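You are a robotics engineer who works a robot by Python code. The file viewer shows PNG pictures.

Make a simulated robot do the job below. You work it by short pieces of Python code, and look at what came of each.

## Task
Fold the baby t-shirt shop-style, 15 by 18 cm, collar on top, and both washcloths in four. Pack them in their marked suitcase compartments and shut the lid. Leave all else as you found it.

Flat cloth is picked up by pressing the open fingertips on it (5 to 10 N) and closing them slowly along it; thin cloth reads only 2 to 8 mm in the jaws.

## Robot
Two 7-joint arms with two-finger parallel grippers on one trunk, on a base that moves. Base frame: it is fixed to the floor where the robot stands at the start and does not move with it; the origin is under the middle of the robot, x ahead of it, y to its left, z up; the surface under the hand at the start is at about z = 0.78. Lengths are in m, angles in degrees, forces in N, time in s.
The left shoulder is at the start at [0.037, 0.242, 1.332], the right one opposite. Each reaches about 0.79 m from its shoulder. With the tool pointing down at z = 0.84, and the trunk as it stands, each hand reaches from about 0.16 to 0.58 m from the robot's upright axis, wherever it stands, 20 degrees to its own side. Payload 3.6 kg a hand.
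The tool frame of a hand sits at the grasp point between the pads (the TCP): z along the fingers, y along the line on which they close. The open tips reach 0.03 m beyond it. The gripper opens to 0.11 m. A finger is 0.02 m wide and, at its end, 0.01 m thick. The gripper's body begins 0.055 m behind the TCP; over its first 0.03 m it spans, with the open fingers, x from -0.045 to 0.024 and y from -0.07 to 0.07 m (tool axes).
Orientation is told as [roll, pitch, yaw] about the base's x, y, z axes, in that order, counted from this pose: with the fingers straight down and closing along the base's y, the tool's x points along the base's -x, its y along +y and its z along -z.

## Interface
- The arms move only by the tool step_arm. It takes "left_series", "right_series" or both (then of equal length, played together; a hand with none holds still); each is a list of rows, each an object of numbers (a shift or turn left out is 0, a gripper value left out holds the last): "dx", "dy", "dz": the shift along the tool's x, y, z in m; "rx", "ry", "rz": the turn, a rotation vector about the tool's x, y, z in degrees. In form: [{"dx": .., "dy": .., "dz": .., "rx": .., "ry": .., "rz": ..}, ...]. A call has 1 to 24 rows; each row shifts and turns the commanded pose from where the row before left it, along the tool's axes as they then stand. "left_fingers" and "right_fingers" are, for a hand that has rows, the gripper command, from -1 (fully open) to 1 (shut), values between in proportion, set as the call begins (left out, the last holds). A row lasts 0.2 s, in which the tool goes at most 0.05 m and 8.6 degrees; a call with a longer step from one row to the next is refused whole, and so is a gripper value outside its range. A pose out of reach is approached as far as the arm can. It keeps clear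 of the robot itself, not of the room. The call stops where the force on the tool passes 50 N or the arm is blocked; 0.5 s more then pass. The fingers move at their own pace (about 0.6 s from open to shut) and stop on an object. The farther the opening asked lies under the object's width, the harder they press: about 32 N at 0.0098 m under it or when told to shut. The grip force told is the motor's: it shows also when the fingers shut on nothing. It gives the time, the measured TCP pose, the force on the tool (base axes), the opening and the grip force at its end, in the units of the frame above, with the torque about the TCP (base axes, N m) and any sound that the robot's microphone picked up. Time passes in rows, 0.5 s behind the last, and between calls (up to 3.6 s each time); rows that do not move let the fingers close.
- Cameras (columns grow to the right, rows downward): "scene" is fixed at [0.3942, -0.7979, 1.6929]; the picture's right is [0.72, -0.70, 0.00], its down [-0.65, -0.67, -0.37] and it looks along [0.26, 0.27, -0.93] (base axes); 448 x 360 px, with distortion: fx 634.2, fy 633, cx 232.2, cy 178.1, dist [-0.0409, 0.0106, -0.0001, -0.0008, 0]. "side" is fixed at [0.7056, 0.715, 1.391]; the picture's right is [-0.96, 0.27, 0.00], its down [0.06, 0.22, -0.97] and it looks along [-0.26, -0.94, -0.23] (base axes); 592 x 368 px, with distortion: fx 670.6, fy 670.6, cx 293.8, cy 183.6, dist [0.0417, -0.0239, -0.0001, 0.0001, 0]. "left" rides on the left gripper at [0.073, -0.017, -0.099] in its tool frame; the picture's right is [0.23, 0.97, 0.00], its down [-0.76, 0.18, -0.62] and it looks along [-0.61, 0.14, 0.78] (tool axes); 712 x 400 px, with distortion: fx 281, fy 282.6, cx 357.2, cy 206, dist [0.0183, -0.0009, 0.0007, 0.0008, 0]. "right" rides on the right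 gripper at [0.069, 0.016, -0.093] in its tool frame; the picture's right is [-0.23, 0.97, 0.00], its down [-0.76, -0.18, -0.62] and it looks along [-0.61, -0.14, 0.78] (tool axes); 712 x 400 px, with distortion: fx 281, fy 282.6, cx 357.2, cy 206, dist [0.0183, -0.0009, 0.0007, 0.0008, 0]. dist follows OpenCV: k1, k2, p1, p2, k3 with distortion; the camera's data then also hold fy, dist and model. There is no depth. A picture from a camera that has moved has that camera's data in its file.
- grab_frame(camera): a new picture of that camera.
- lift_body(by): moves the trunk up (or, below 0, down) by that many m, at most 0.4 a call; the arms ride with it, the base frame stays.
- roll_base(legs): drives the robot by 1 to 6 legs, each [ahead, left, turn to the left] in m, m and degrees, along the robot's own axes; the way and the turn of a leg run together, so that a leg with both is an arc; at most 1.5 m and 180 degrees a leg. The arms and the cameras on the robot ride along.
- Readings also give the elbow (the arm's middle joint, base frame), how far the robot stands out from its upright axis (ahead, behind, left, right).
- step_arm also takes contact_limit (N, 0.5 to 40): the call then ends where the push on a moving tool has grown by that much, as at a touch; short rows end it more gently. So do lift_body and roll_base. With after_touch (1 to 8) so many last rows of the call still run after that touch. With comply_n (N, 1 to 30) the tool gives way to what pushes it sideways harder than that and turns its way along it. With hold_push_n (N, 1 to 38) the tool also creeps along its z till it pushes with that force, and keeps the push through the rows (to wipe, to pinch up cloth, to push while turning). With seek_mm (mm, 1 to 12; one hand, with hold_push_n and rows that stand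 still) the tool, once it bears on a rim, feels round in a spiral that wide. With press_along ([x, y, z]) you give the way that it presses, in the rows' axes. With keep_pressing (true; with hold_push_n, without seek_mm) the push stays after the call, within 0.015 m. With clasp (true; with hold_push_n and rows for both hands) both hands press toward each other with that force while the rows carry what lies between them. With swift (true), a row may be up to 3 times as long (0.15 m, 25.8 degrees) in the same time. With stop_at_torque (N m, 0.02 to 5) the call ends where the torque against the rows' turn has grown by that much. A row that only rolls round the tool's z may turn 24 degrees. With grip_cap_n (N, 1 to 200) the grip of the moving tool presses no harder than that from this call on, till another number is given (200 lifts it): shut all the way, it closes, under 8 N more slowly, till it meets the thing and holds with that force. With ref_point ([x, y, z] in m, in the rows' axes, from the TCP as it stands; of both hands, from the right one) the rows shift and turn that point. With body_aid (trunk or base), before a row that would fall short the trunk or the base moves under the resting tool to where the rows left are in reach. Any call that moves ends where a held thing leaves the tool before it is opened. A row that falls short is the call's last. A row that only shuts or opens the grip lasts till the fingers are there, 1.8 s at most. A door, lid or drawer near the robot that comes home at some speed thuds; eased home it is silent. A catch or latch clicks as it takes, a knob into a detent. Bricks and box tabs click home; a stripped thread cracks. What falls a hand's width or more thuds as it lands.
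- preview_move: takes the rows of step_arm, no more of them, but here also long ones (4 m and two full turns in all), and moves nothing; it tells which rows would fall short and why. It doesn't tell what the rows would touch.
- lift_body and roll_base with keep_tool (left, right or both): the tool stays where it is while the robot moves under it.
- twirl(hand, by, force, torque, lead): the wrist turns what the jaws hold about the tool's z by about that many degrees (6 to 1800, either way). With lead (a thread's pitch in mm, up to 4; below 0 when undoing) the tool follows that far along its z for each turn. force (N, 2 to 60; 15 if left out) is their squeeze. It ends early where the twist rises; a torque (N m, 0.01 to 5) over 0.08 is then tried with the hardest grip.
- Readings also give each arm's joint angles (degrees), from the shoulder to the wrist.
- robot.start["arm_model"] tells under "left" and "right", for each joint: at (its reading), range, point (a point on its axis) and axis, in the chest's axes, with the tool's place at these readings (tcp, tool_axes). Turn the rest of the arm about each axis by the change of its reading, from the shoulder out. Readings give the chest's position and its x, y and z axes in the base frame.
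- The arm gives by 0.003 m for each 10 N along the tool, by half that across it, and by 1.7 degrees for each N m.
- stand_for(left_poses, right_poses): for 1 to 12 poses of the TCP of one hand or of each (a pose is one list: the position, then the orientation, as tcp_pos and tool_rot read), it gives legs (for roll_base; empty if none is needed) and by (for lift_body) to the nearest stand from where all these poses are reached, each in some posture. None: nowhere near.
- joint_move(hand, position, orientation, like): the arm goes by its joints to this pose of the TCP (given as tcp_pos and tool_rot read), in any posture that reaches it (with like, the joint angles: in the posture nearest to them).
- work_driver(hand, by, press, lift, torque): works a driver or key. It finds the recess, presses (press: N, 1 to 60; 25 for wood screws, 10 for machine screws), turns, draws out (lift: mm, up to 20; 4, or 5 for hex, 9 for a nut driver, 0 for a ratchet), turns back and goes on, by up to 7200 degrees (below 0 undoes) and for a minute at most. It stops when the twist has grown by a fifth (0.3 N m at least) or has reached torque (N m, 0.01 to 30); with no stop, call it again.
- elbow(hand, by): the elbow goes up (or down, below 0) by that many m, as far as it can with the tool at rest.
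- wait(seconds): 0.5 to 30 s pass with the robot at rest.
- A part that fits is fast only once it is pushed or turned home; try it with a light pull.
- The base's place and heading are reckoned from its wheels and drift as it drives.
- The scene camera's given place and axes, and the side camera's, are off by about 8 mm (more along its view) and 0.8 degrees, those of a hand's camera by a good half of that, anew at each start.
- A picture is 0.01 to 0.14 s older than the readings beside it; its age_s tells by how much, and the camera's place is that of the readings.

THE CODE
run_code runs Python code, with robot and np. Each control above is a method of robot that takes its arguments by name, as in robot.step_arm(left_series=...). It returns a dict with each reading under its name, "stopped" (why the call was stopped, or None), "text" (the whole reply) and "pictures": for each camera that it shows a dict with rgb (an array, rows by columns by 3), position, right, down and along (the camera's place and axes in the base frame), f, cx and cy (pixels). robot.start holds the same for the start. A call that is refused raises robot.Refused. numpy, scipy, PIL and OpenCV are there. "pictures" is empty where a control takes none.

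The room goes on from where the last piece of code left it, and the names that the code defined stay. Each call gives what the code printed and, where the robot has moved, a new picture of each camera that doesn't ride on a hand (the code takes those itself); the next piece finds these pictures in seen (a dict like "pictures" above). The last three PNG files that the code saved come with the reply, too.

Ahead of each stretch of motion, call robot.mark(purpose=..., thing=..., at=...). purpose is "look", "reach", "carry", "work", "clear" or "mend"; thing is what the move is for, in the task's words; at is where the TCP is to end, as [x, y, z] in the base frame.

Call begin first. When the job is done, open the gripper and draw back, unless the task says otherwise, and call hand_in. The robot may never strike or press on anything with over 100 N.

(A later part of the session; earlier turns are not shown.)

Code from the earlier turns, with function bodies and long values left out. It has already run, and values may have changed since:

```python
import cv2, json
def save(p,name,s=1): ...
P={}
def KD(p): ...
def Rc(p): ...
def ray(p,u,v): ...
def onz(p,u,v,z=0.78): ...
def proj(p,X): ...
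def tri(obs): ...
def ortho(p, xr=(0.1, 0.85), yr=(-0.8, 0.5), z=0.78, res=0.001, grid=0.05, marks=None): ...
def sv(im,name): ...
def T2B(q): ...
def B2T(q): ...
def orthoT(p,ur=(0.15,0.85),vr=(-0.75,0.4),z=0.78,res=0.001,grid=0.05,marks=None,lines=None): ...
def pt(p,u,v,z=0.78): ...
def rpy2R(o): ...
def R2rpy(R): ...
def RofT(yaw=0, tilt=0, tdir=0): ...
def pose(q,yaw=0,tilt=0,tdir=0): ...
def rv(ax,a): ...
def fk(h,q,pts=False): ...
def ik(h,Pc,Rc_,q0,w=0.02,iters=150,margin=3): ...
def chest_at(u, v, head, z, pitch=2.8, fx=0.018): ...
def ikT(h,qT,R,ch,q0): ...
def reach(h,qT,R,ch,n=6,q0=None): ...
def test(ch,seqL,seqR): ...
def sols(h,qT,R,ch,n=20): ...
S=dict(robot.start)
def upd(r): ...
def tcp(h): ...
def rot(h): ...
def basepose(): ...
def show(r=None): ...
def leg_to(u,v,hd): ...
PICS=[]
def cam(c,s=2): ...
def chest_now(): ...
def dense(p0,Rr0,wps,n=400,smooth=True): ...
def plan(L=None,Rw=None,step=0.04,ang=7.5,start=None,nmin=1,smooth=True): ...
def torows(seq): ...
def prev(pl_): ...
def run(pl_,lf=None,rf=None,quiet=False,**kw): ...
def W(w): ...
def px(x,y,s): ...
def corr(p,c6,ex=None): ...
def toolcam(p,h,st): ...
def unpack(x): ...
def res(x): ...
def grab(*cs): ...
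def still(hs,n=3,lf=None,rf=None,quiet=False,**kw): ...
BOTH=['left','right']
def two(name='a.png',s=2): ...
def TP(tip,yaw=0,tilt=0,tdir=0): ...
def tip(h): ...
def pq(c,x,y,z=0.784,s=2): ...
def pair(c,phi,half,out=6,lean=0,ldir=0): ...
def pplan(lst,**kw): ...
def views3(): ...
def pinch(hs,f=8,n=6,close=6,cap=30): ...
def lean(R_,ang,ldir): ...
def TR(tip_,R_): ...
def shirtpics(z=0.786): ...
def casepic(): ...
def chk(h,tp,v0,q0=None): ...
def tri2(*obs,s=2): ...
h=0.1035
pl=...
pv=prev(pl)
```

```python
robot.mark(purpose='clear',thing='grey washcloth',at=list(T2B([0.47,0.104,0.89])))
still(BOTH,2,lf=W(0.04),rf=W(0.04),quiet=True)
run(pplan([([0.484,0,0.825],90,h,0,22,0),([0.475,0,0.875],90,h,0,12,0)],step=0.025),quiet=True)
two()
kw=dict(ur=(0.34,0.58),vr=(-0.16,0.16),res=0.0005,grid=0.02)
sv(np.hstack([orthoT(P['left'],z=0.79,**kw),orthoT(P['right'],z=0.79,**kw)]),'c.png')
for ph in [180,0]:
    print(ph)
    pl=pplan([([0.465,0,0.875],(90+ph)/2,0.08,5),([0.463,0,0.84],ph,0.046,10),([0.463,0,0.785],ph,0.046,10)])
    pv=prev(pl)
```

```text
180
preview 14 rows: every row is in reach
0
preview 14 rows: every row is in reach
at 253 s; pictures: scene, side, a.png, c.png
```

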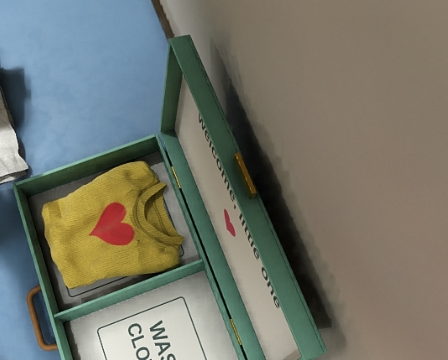

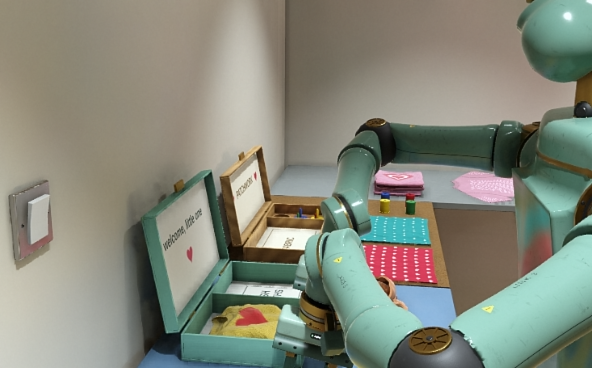

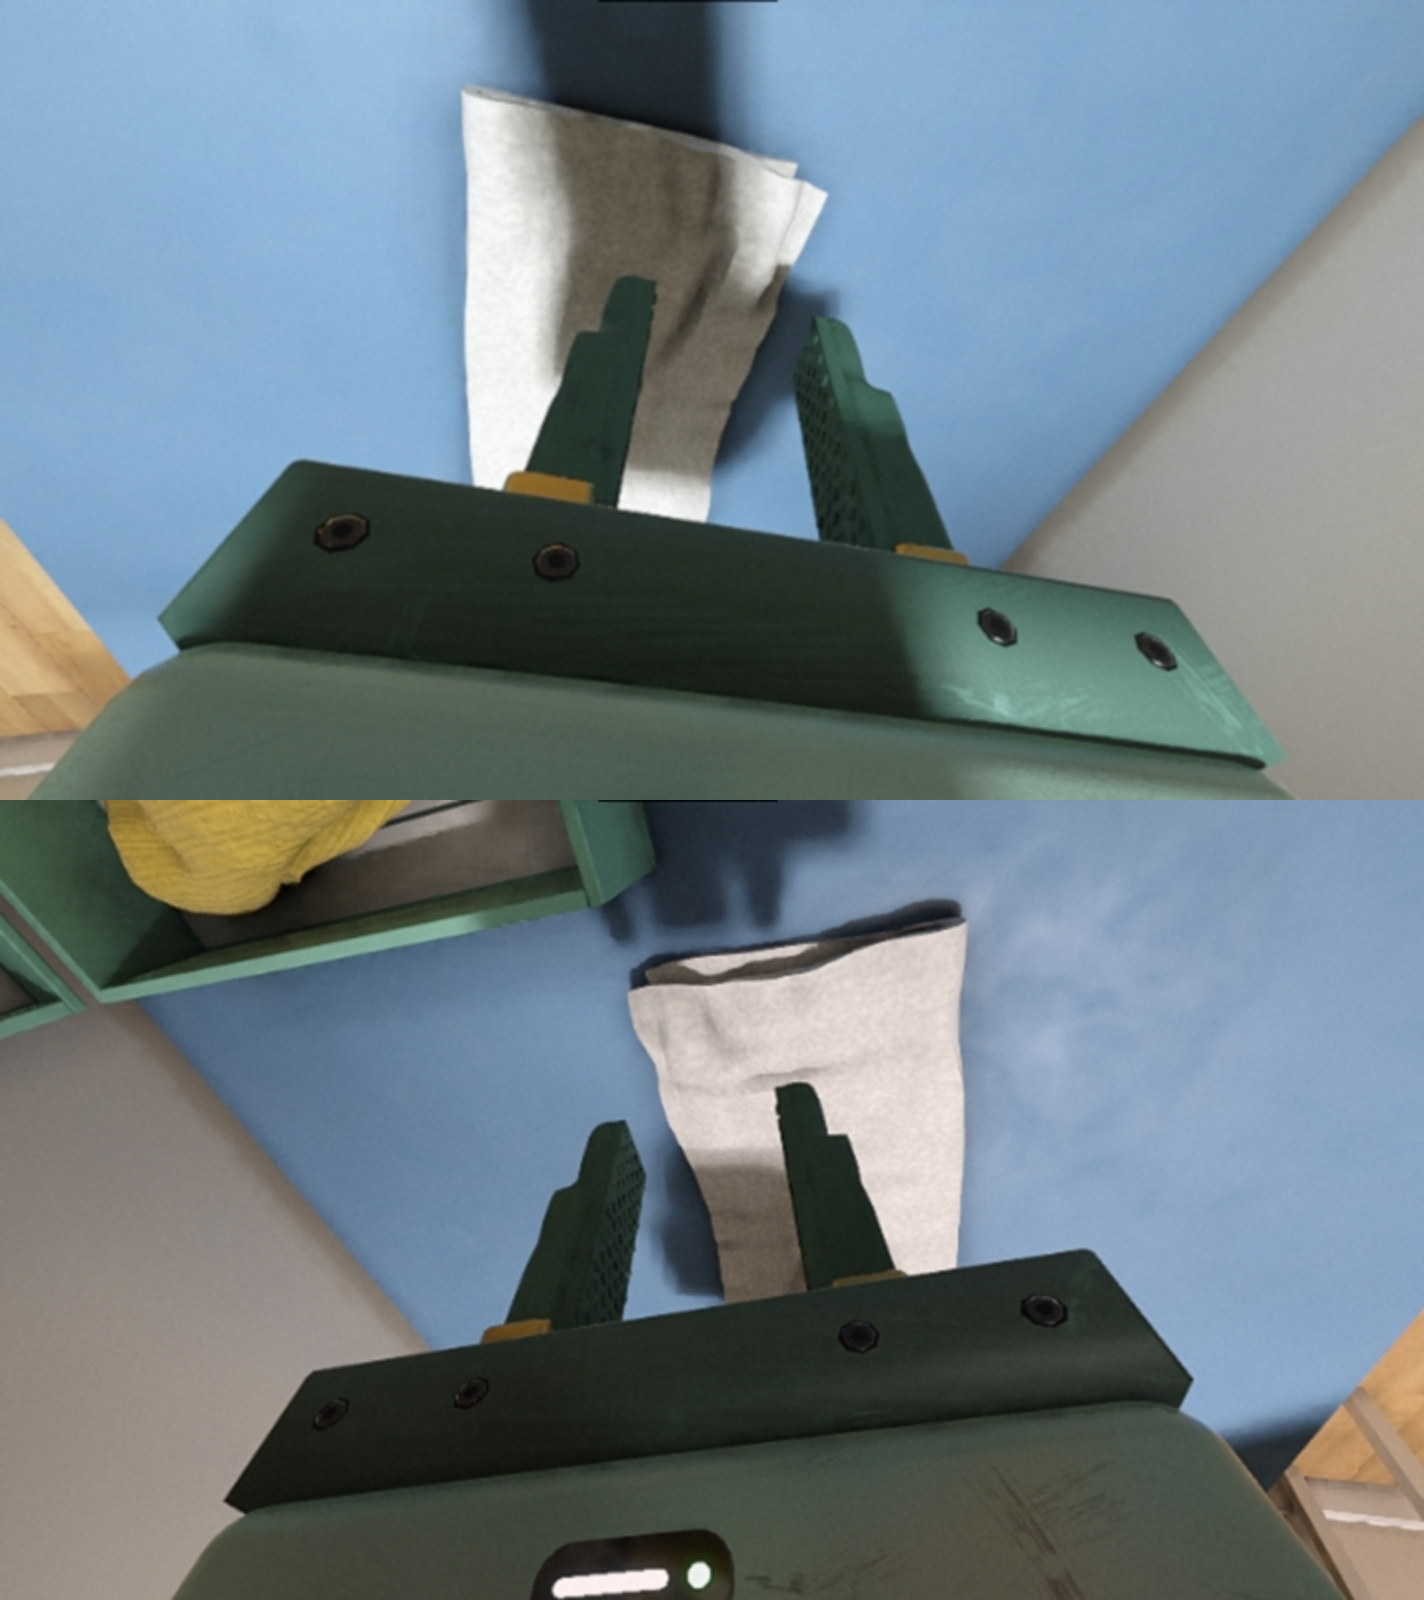

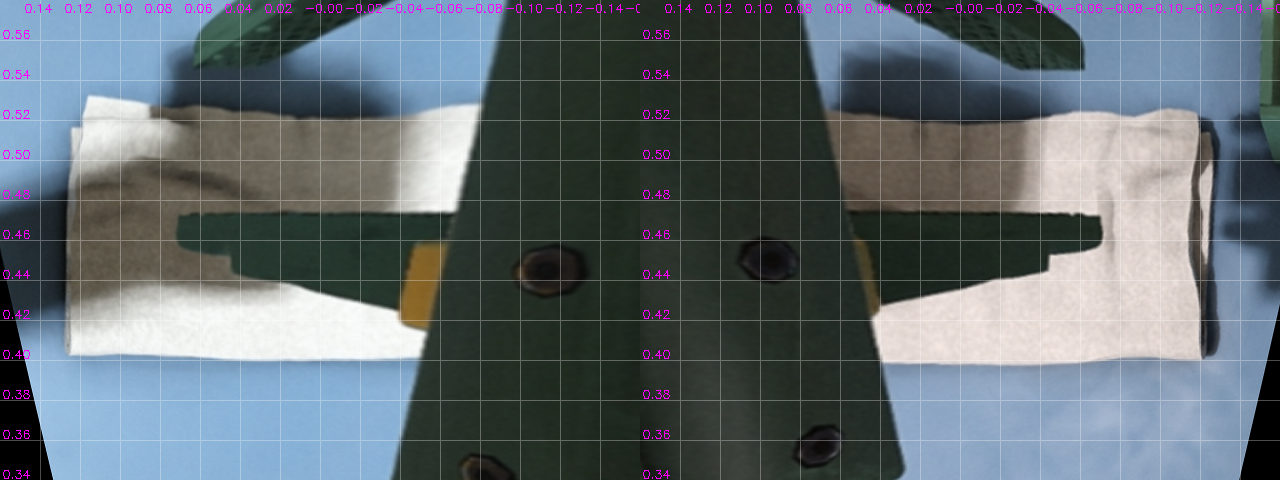

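```python
robot.mark(purpose='reach',thing='grey washcloth middle line',at=list(T2B([0.418,0.0,0.815])))
H2=0.043;O2=11
pl=pplan([([0.465,0,0.872],135,0.075,6),([0.461,0,0.845],176,0.046,O2),([0.461,0,0.80],180,H2,O2)],step=0.03)
pv=prev(pl)
if 'every row' in pv['text']:
    run(pl,lf=W(0.045),rf=W(0.045))
    two()
    kw=dict(ur=(0.34,0.58),vr=(-0.16,0.16),res=0.0005,grid=0.02)
    sv(np.hstack([orthoT(P['left'],z=0.79,**kw),orthoT(P['right'],z=0.79,**kw)]),'c.png')
    print(tip('left'),tip('right'))
```

```text
preview 14 rows: every row is in reach
stopped: None | t 256.1
left T [ 4.124e-01 -8.000e-04  8.302e-01] z [ 0.19  0.   -0.98] x [-0.98 -0.   -0.19] F [0.6 0.3 0.3] w 0.0448 gf 0.1 q [  75   24  -93  112   86 -105  123] el [0.35 0.29 1.04]
right T [ 5.092e-01 -4.000e-04  8.298e-01] z [-0.2  -0.   -0.98] x [ 0.98  0.   -0.2 ] F [0.1 0.  0.1] w 0.045 gf 0.1 q [  80  -10  -88   45  116 -105  -92] el [ 0.36 -0.22  1.07]
base [-0.001 -0.06   0.   ] chest [ 0.059 -0.059  1.172] pitch 9.3
[ 4.18092108e-01 -7.97104774e-04  8.00751184e-01] [ 5.03367374e-01 -4.31043404e-04  8.00381560e-01]
at 256 s; pictures: scene, side, a.png, c.png
```

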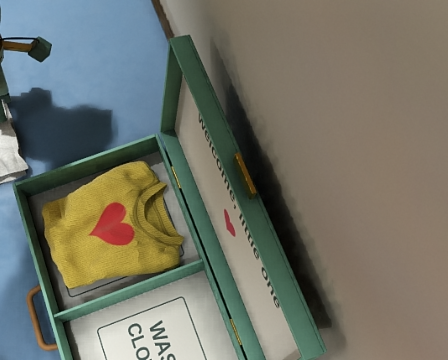

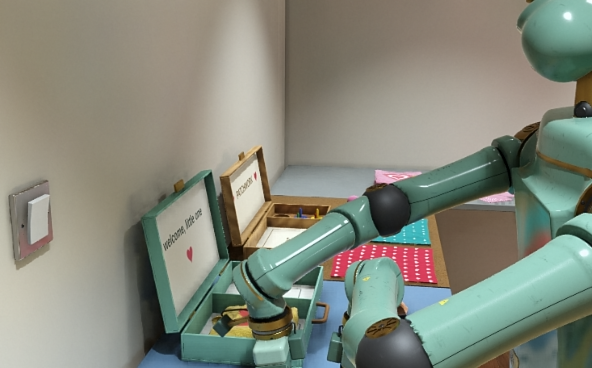

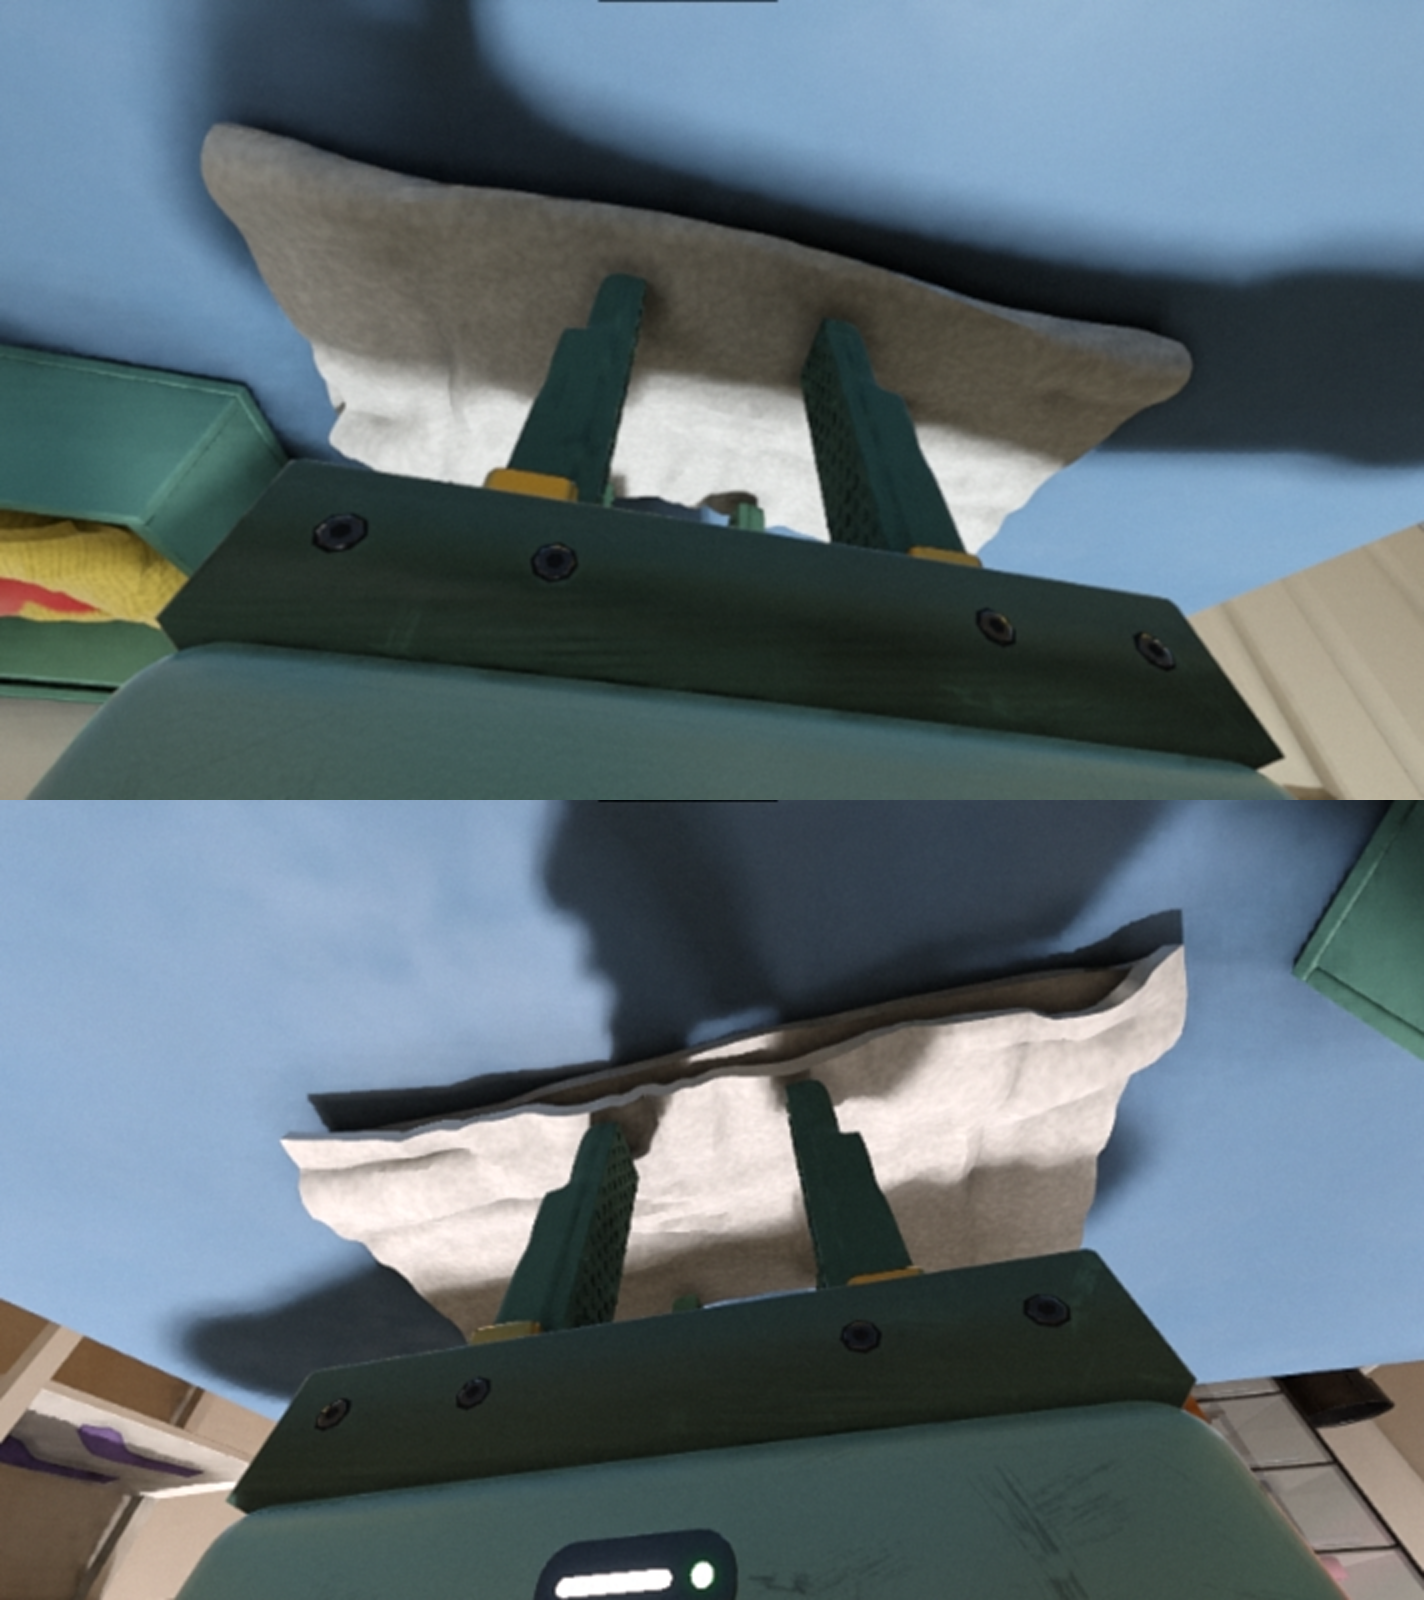

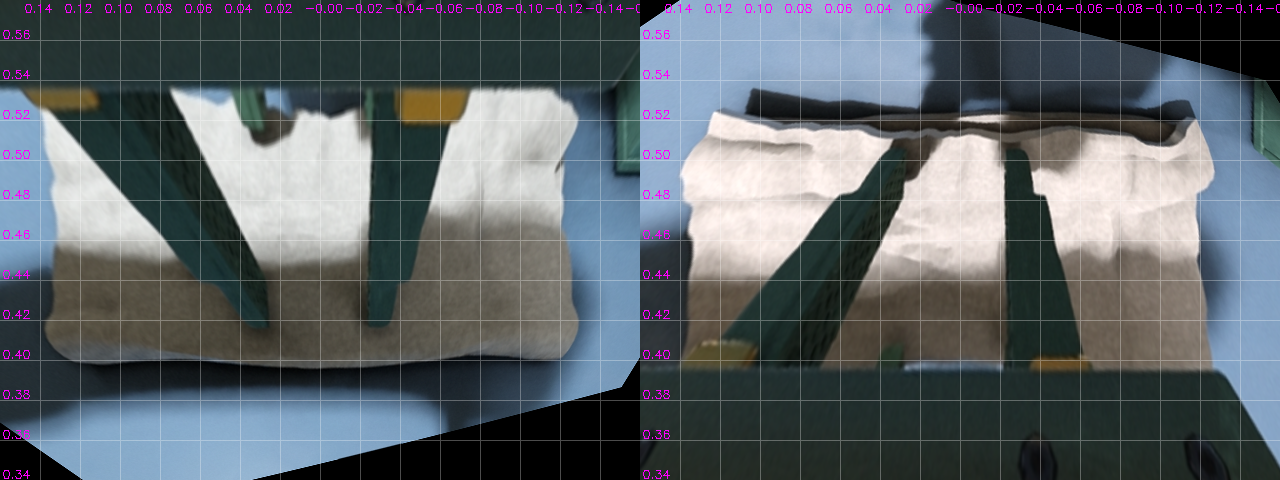

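```python
pinch(BOTH,f=8,n=5,close=5)
two('b.png')
robot.mark(purpose='work',thing='fold grey washcloth in four',at=list(T2B([0.42,-0.02,0.98])))
hh=np.linalg.norm(tip('left')-tip('right'))/2; print(hh)
pl=pplan([([0.461,0,0.83],180,hh,O2),([0.455,-0.005,0.90],172,hh,O2),([0.44,-0.04,0.945],130,hh,O2),([0.43,-0.06,0.96],90,hh,O2)],step=0.03)
pv=prev(pl)
```

```text
pressed [('left', array([ 4.205e-01, -4.000e-04,  7.884e-01]), 6.2), ('right', array([ 5.009e-01, -1.000e-04,  7.864e-01]), 9.3)]
stopped: None | t 264.5
left T [ 0.4147 -0.001   0.8177] z [ 0.19 -0.   -0.98] x [-0.98 -0.   -0.19] F [-0.6  0.5  8.3] w 0.009 gf 9.3 q [  73   24  -93  111   84 -103  121] el [0.34 0.28 1.04]
right T [5.057e-01 2.000e-04 8.163e-01] z [-0.19 -0.   -0.98] x [ 0.98  0.   -0.19] F [-0.4 -1.1  8.3] w 0.0086 gf 22.8 q [  79  -10  -88   44  113 -104  -93] el [ 0.36 -0.22  1.06]
base [-0.001 -0.06   0.   ] chest [ 0.057 -0.059  1.172] pitch 9.2
0.03972048089326442
preview 15 rows: every row is in reach
at 265 s; pictures: scene, side, b.png
```

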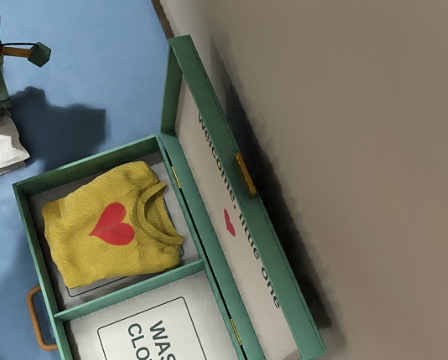

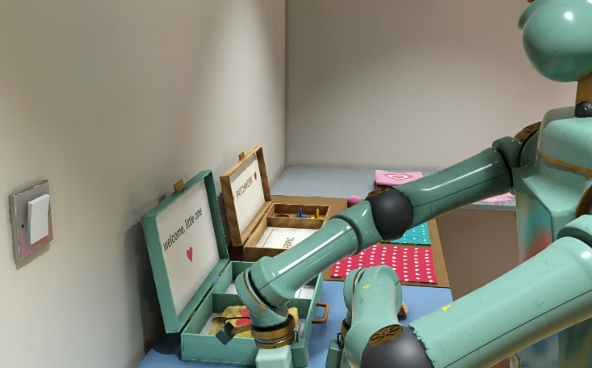

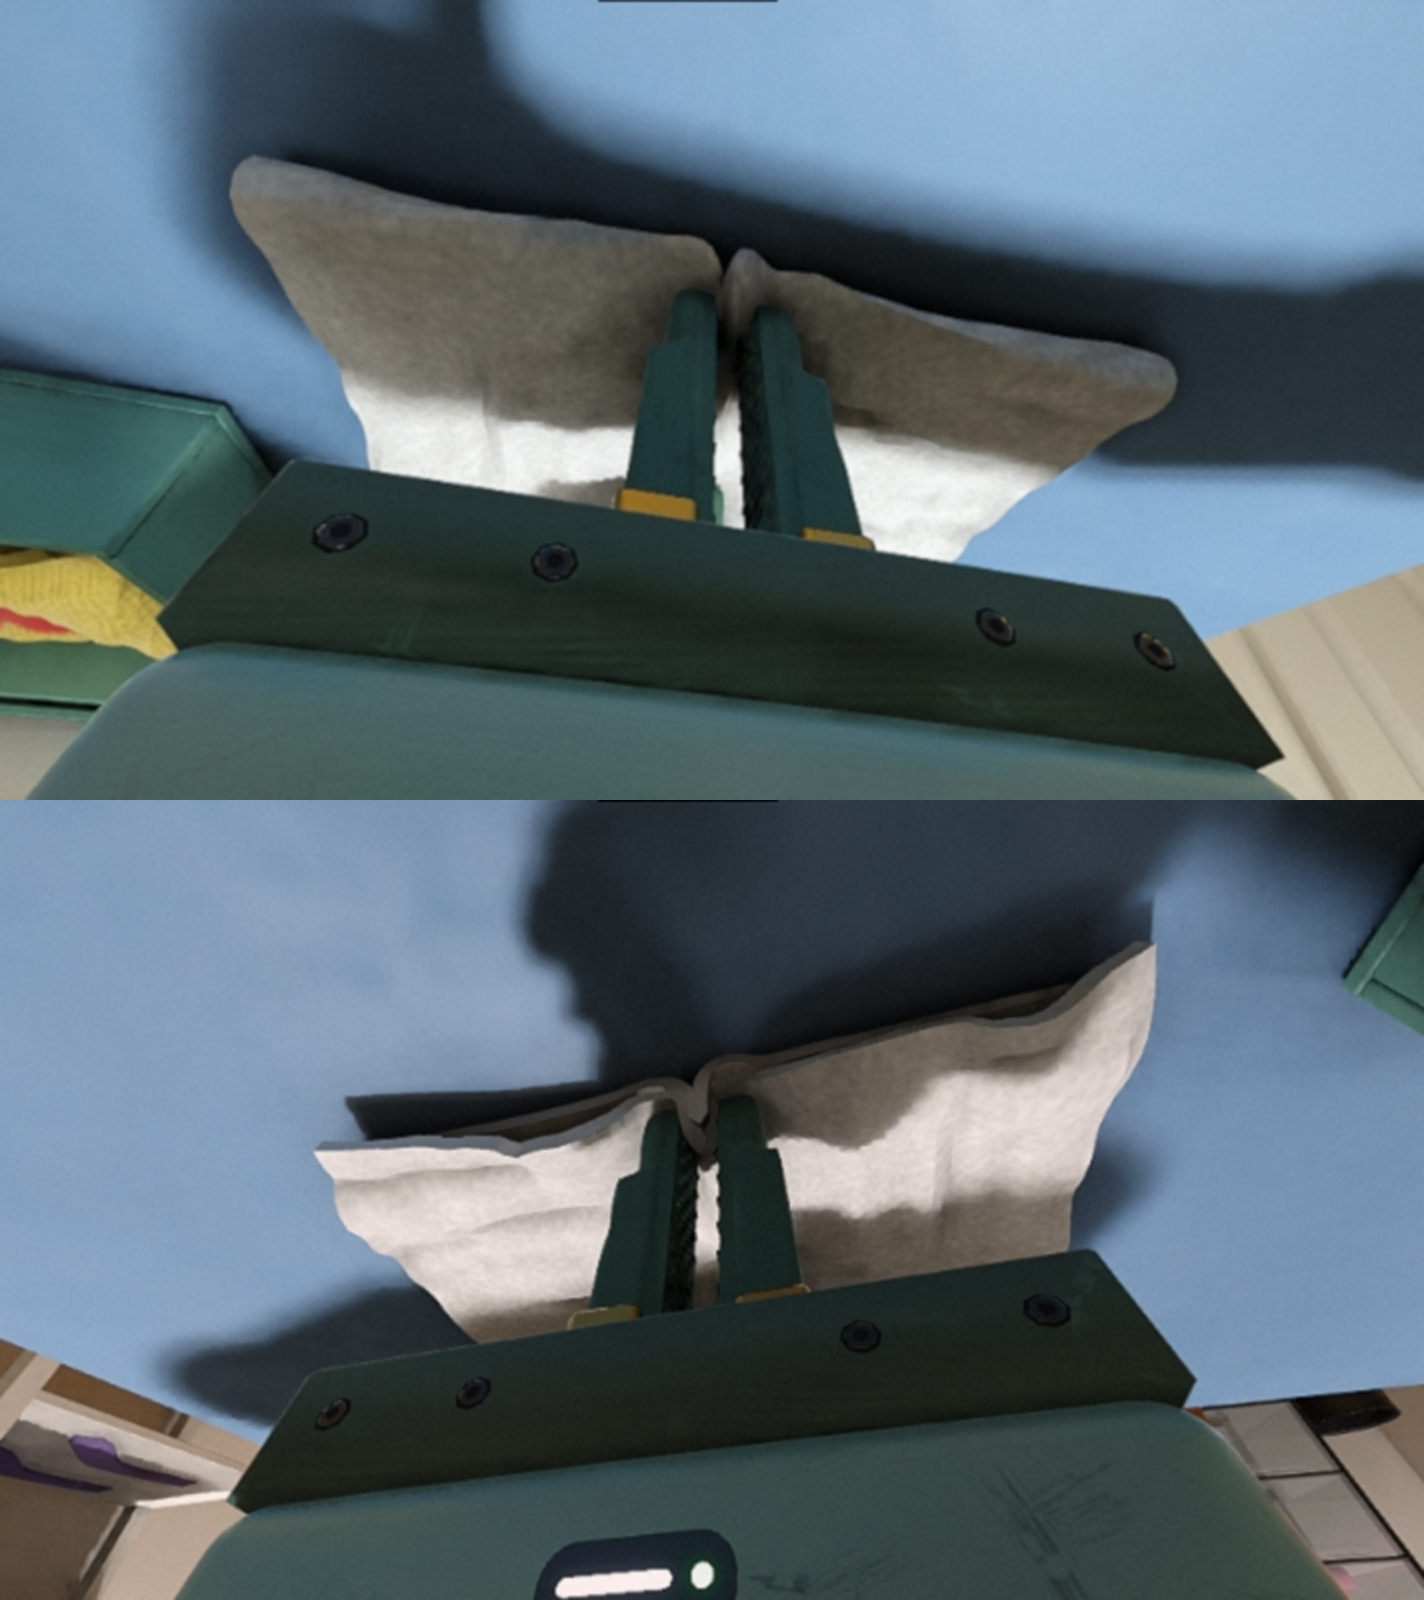

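```python
hh=0.0405
pl=pplan([([0.461,0,0.83],180,hh,O2),([0.455,-0.005,0.90],172,hh,O2),([0.445,-0.04,0.95],130,hh,O2),([0.44,-0.06,0.97],90,hh,O2)],step=0.03)
pv=prev(pl)
if 'every row' in pv['text']:
    run(pl,lf=1,rf=1)
    views3()
```

```text
preview 15 rows: every row is in reach
stopped: None | t 268.0
left T [ 0.4414 -0.0137  0.9963] z [-0.   -0.19 -0.98] x [ 0.    0.98 -0.19] F [ 0.1  0.2 -0.3] w 0.0042 gf 32.1 q [  84   24  -69  108  124 -120   31] el [0.36 0.29 1.1 ]
right T [ 0.4411 -0.108   0.9969] z [-0.01  0.2  -0.98] x [-0.   -0.98 -0.2 ] F [ 0.4  0.4 -0.2] w 0.0076 gf 19.3 q [107  29 -96 109 124 -88  16] el [ 0.36 -0.42  1.2 ]
base [-0.001 -0.06   0.   ] chest [ 0.059 -0.059  1.172] pitch 9.3
at 269 s; pictures: scene, side, a.png, b.png
```

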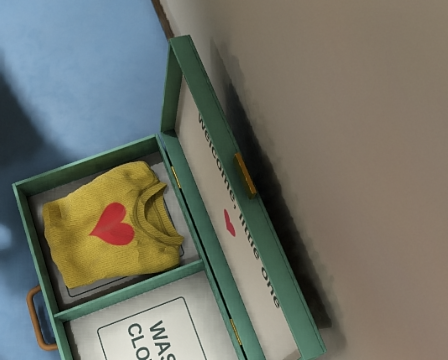

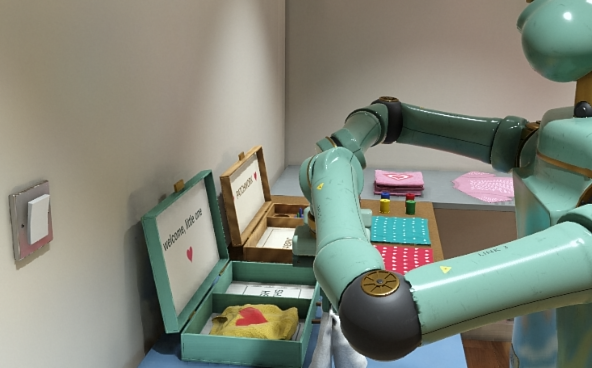

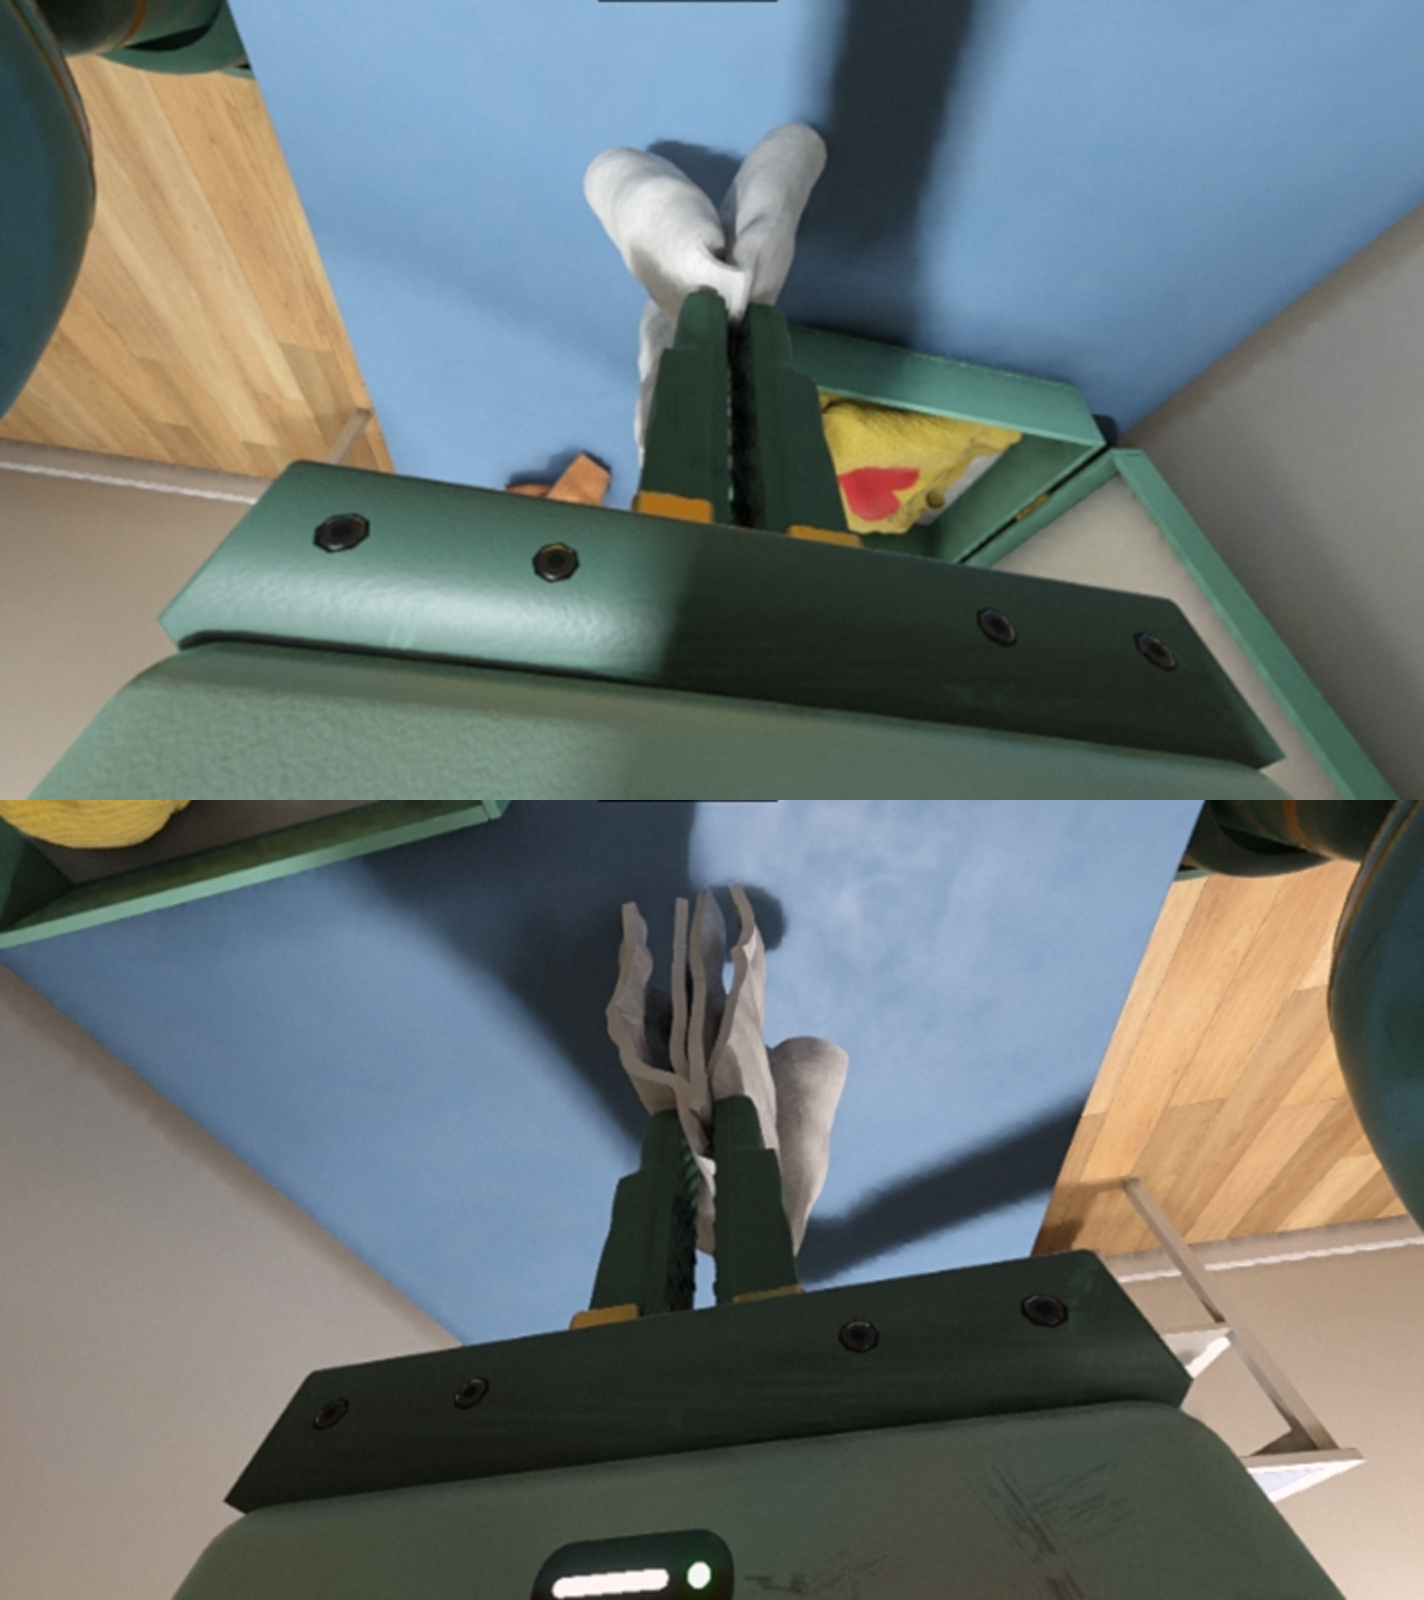

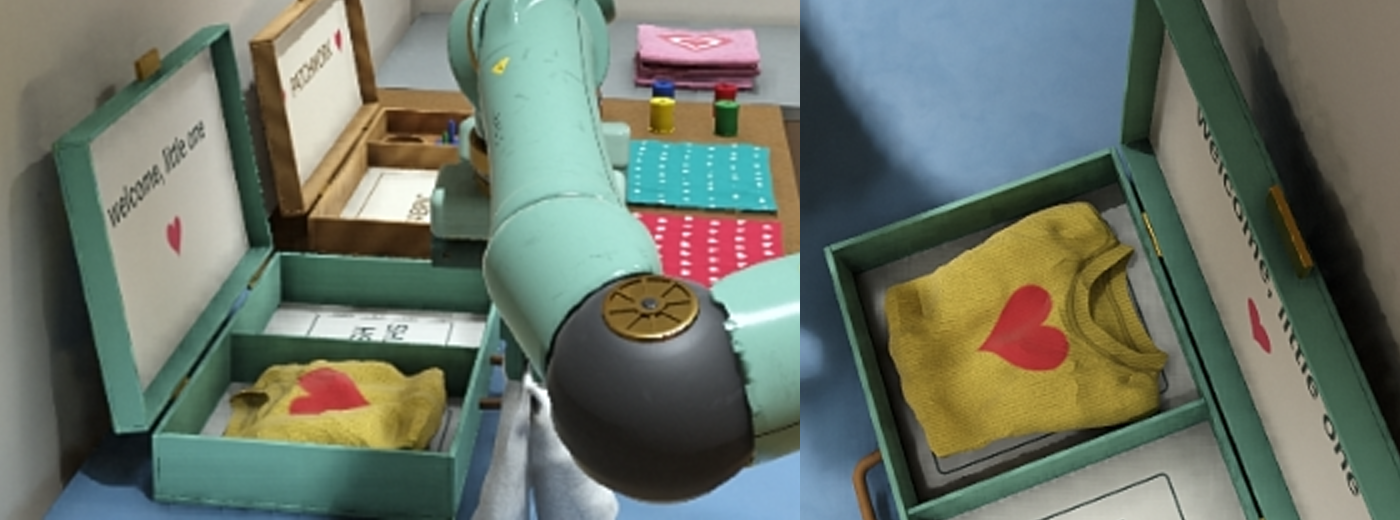

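```python
show()
print(S['stands out'])
two()
print('leg?',pq('left',360,412,0.0),'rack',pq('right',1130,380,0.0))
for x,y in [(245,72),(190,72),(110,50)]:
    print([pq('left',x,y,z) for z in (0.0,0.1,0.2)])
kw=dict(ur=(-0.5,0.5),vr=(-1.0,0.5),res=0.002,grid=0.1)
sv(np.hstack([orthoT(P['left'],z=0.0,**kw),orthoT(P['right'],z=0.0,**kw)]),'c.png')
print(len(PICS))
```

```text
left T [ 0.4414 -0.0137  0.9963] z [-0.   -0.19 -0.98] x [ 0.    0.98 -0.19] F [ 0.1  0.2 -0.3] w 0.0042 gf 32.1 q [  84   24  -69  108  124 -120   31] el [0.36 0.29 1.1 ]
right T [ 0.4411 -0.108   0.9969] z [-0.01  0.2  -0.98] x [-0.   -0.98 -0.2 ] F [ 0.4  0.4 -0.2] w 0.0076 gf 19.3 q [107  29 -96 109 124 -88  16] el [ 0.36 -0.42  1.2 ]
base [-0.001 -0.06   0.   ] chest [ 0.059 -0.059  1.172] pitch 9.3
[0.5, 0.31, 0.41, 0.42]
leg? [-0.3897 -1.4418  0.    ] rack [-0.5458  1.2541  0.    ]
[array([-0.3601, -0.4845,  0.    ]), array([-0.2876, -0.4328,  0.1   ]), array([-0.2152, -0.3811,  0.2   ])]
[array([-0.4573, -0.5099,  0.    ]), array([-0.3759, -0.4558,  0.1   ]), array([-0.2945, -0.4018,  0.2   ])]
[array([-0.5789, -0.5068,  0.    ]), array([-0.4862, -0.453 ,  0.1   ]), array([-0.3935, -0.3993,  0.2   ])]
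157
at 269 s; pictures: a.png, c.png
```

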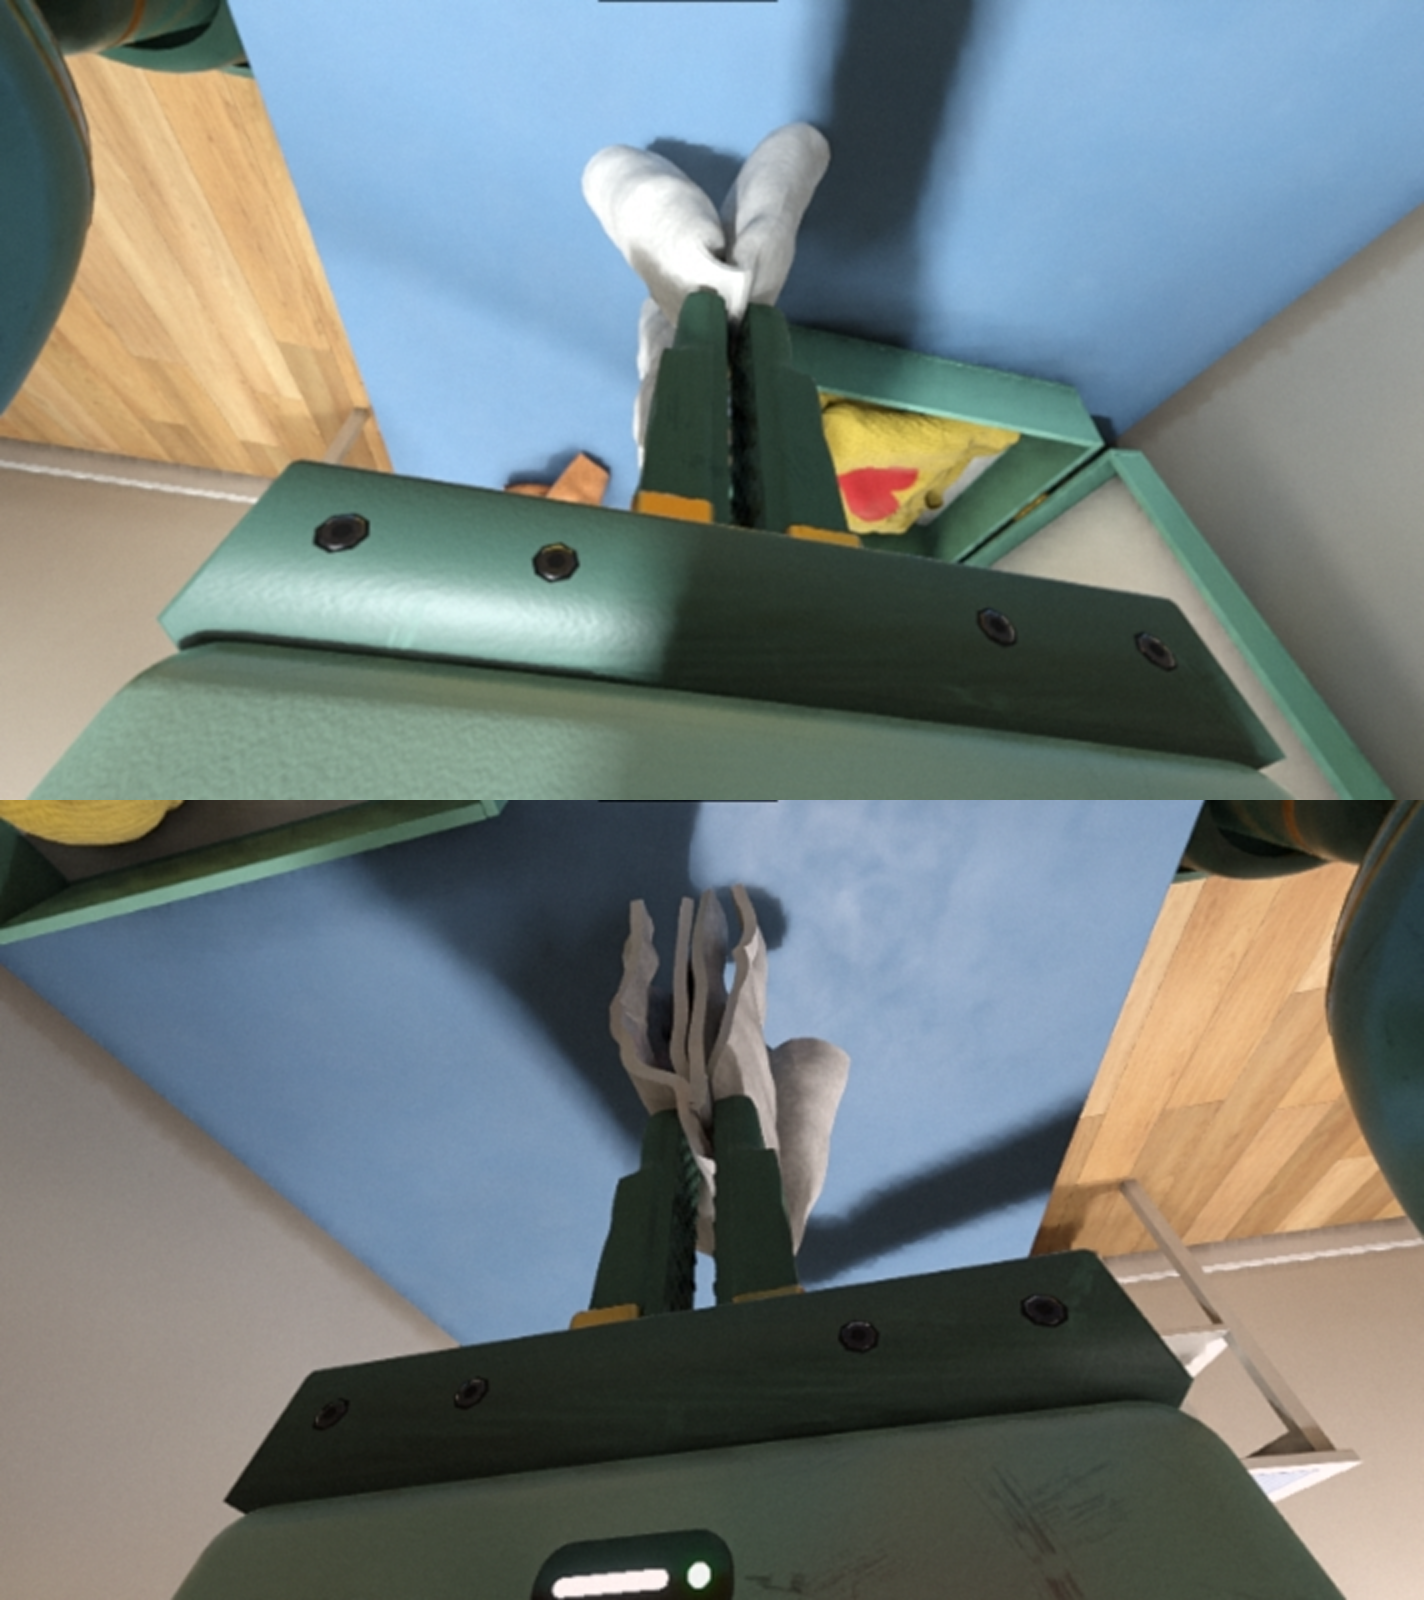

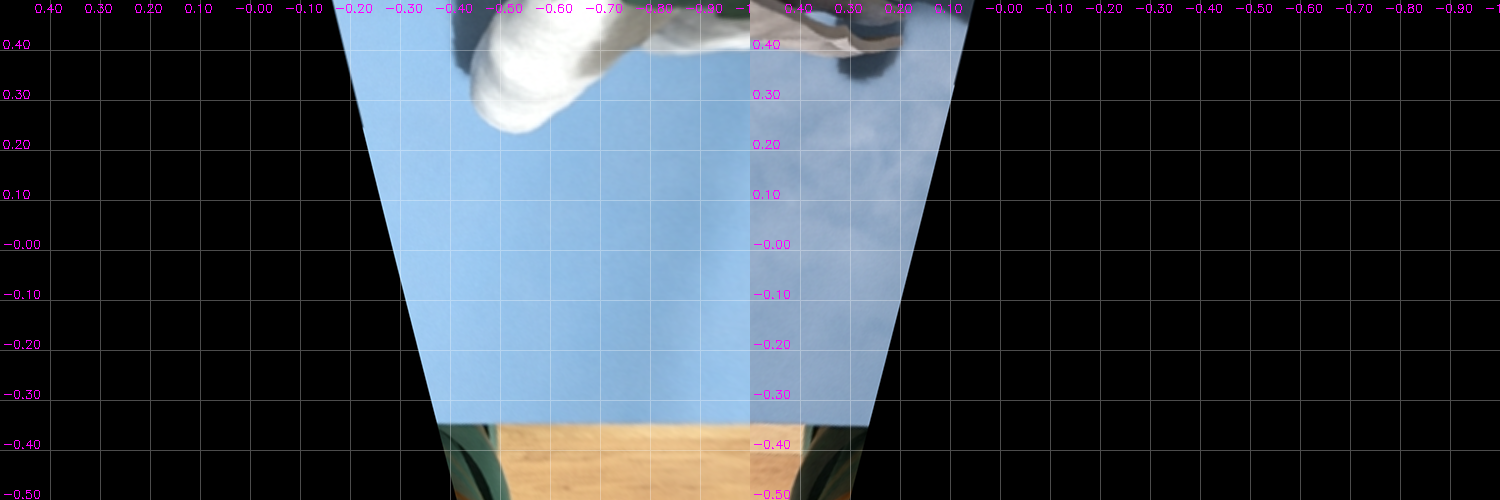

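```python
lst=[]
for i,(c,p) in enumerate(PICS):
    if c in('left','right'):
        q=B2T(p['position']); a=B2T(p['along'])
        if q[0]<0.29: lst.append(i); print(i,c,q.round(2),a.round(2))
for c,p in robot.start['pictures'].items(): print(c,B2T(p['position']).round(2),B2T(p['along']).round(2))
print(robot.start['text'][:1500])
ims=[np.asarray(robot.start['pictures'][c]['rgb']).astype('uint8') for c in ('left','right') if c in robot.start['pictures']]
ims+=[np.asarray(PICS[i][1]['rgb']).astype('uint8') for i in lst[:6]]
while len(ims)%2: ims.append(ims[-1]*0)
sv(np.vstack([np.hstack(ims[i:i+2]) for i in range(0,len(ims),2)]),'a.png')
sv(cv2.resize(np.asarray(robot.start['pictures']['side']['rgb']).astype('uint8'),None,fx=2.4,fy=2.4,interpolation=cv2.INTER_CUBIC),'b.png')
```

```text
0 left [0.27 0.02 1.25] [ 0.61  0.14 -0.78]
12 left [0.24 0.3  0.9 ] [ 0.57 -0.61 -0.56]
13 right [ 0.25 -0.13  0.89] [ 0.56  0.61 -0.56]
24 left [0.25 0.06 0.91] [ 0.69  0.14 -0.71]
26 left [0.25 0.06 0.91] [ 0.69  0.14 -0.71]
54 left [0.28 0.11 1.08] [ 0.68  0.15 -0.72]
56 left [0.28 0.09 1.01] [ 0.68 -0.17 -0.71]
58 left [0.28 0.09 1.01] [ 0.68 -0.17 -0.71]
71 right [ 0.29 -0.08  0.93] [ 0.35  0.51 -0.78]
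72 right [ 0.29 -0.08  0.9 ] [ 0.37  0.51 -0.78]
77 left [0.25 0.3  0.9 ] [ 0.56 -0.61 -0.56]
78 right [ 0.25 -0.14  0.89] [ 0.56  0.61 -0.56]
83 left [0.28 0.29 1.2 ] [-0.05 -0.6  -0.8 ]
84 right [ 0.28 -0.13  1.19] [-0.05  0.6  -0.8 ]
117 left [ 0.23 -0.13  0.97] [ 0.62  0.08 -0.78]
121 left [ 0.23 -0.15  0.91] [ 0.62  0.07 -0.78]
125 left [0.22 0.01 0.94] [ 0.53 -0.32 -0.78]
129 left [0.22 0.01 0.94] [ 0.53 -0.32 -0.79]
131 left [0.22 0.01 0.94] [ 0.53 -0.32 -0.79]
scene [ 0.68 -0.58  1.69] [ 0.13  0.35 -0.93]
right [ 0.45 -0.25  1.18] [ 0.61  0.12 -0.78]
left [0.28 0.05 1.25] [ 0.5   0.37 -0.78]
side [0.37 0.94 1.39] [ 0.13 -0.96 -0.23]
time_s: 0.0
left_tcp_pos: [0.347, -0.0445, 1.1522]
left_tool_rot: [-0.3, -0.2, 0.2]
left_contact_force: [0.0, 0.0, 0.0]
left_moment: [0.0, 0.0, 0.0]
left_grip_width: 0.11
left_gripper_force: 0.1
left_joint angles: [94.4, 6.2, -89.7, 102.9, 126.6, -109.1, 132.0]
left_elbow: [0.3509, 0.2458, 1.341]
right_tcp_pos: [0.3852, -0.4217, 1.088]
right_tool_rot: [0.1, -0.1, 0.4]
right_contact_force: [0.0, 0.0, 0.0]
right_moment: [0.0, 0.0, 0.0]
right_grip_width: 0.11
right_gripper_force: 0.1
right_joint angles: [57.2, -17.7, 59.4, 109.4, 52.3, 155.7, 37.2]
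right_elbow: [0.294, -0.171, 1.167]
trunk travel left (down, up): [-0.446, 0.317]
robot x, y, heading: [0.0028, 0.0011, -0.1]
stands out: [0.44, 0.3, 0.31, 0.49]
chest position: [0.018, -0.0001, 1.3329]
chest axes: [[0.9988, 0.0, -0.0489], [0.0, 1.0, 0.0001], [0.0489, -0.0001, 0.9988]]
at 269 s; pictures: a.png, b.png
```

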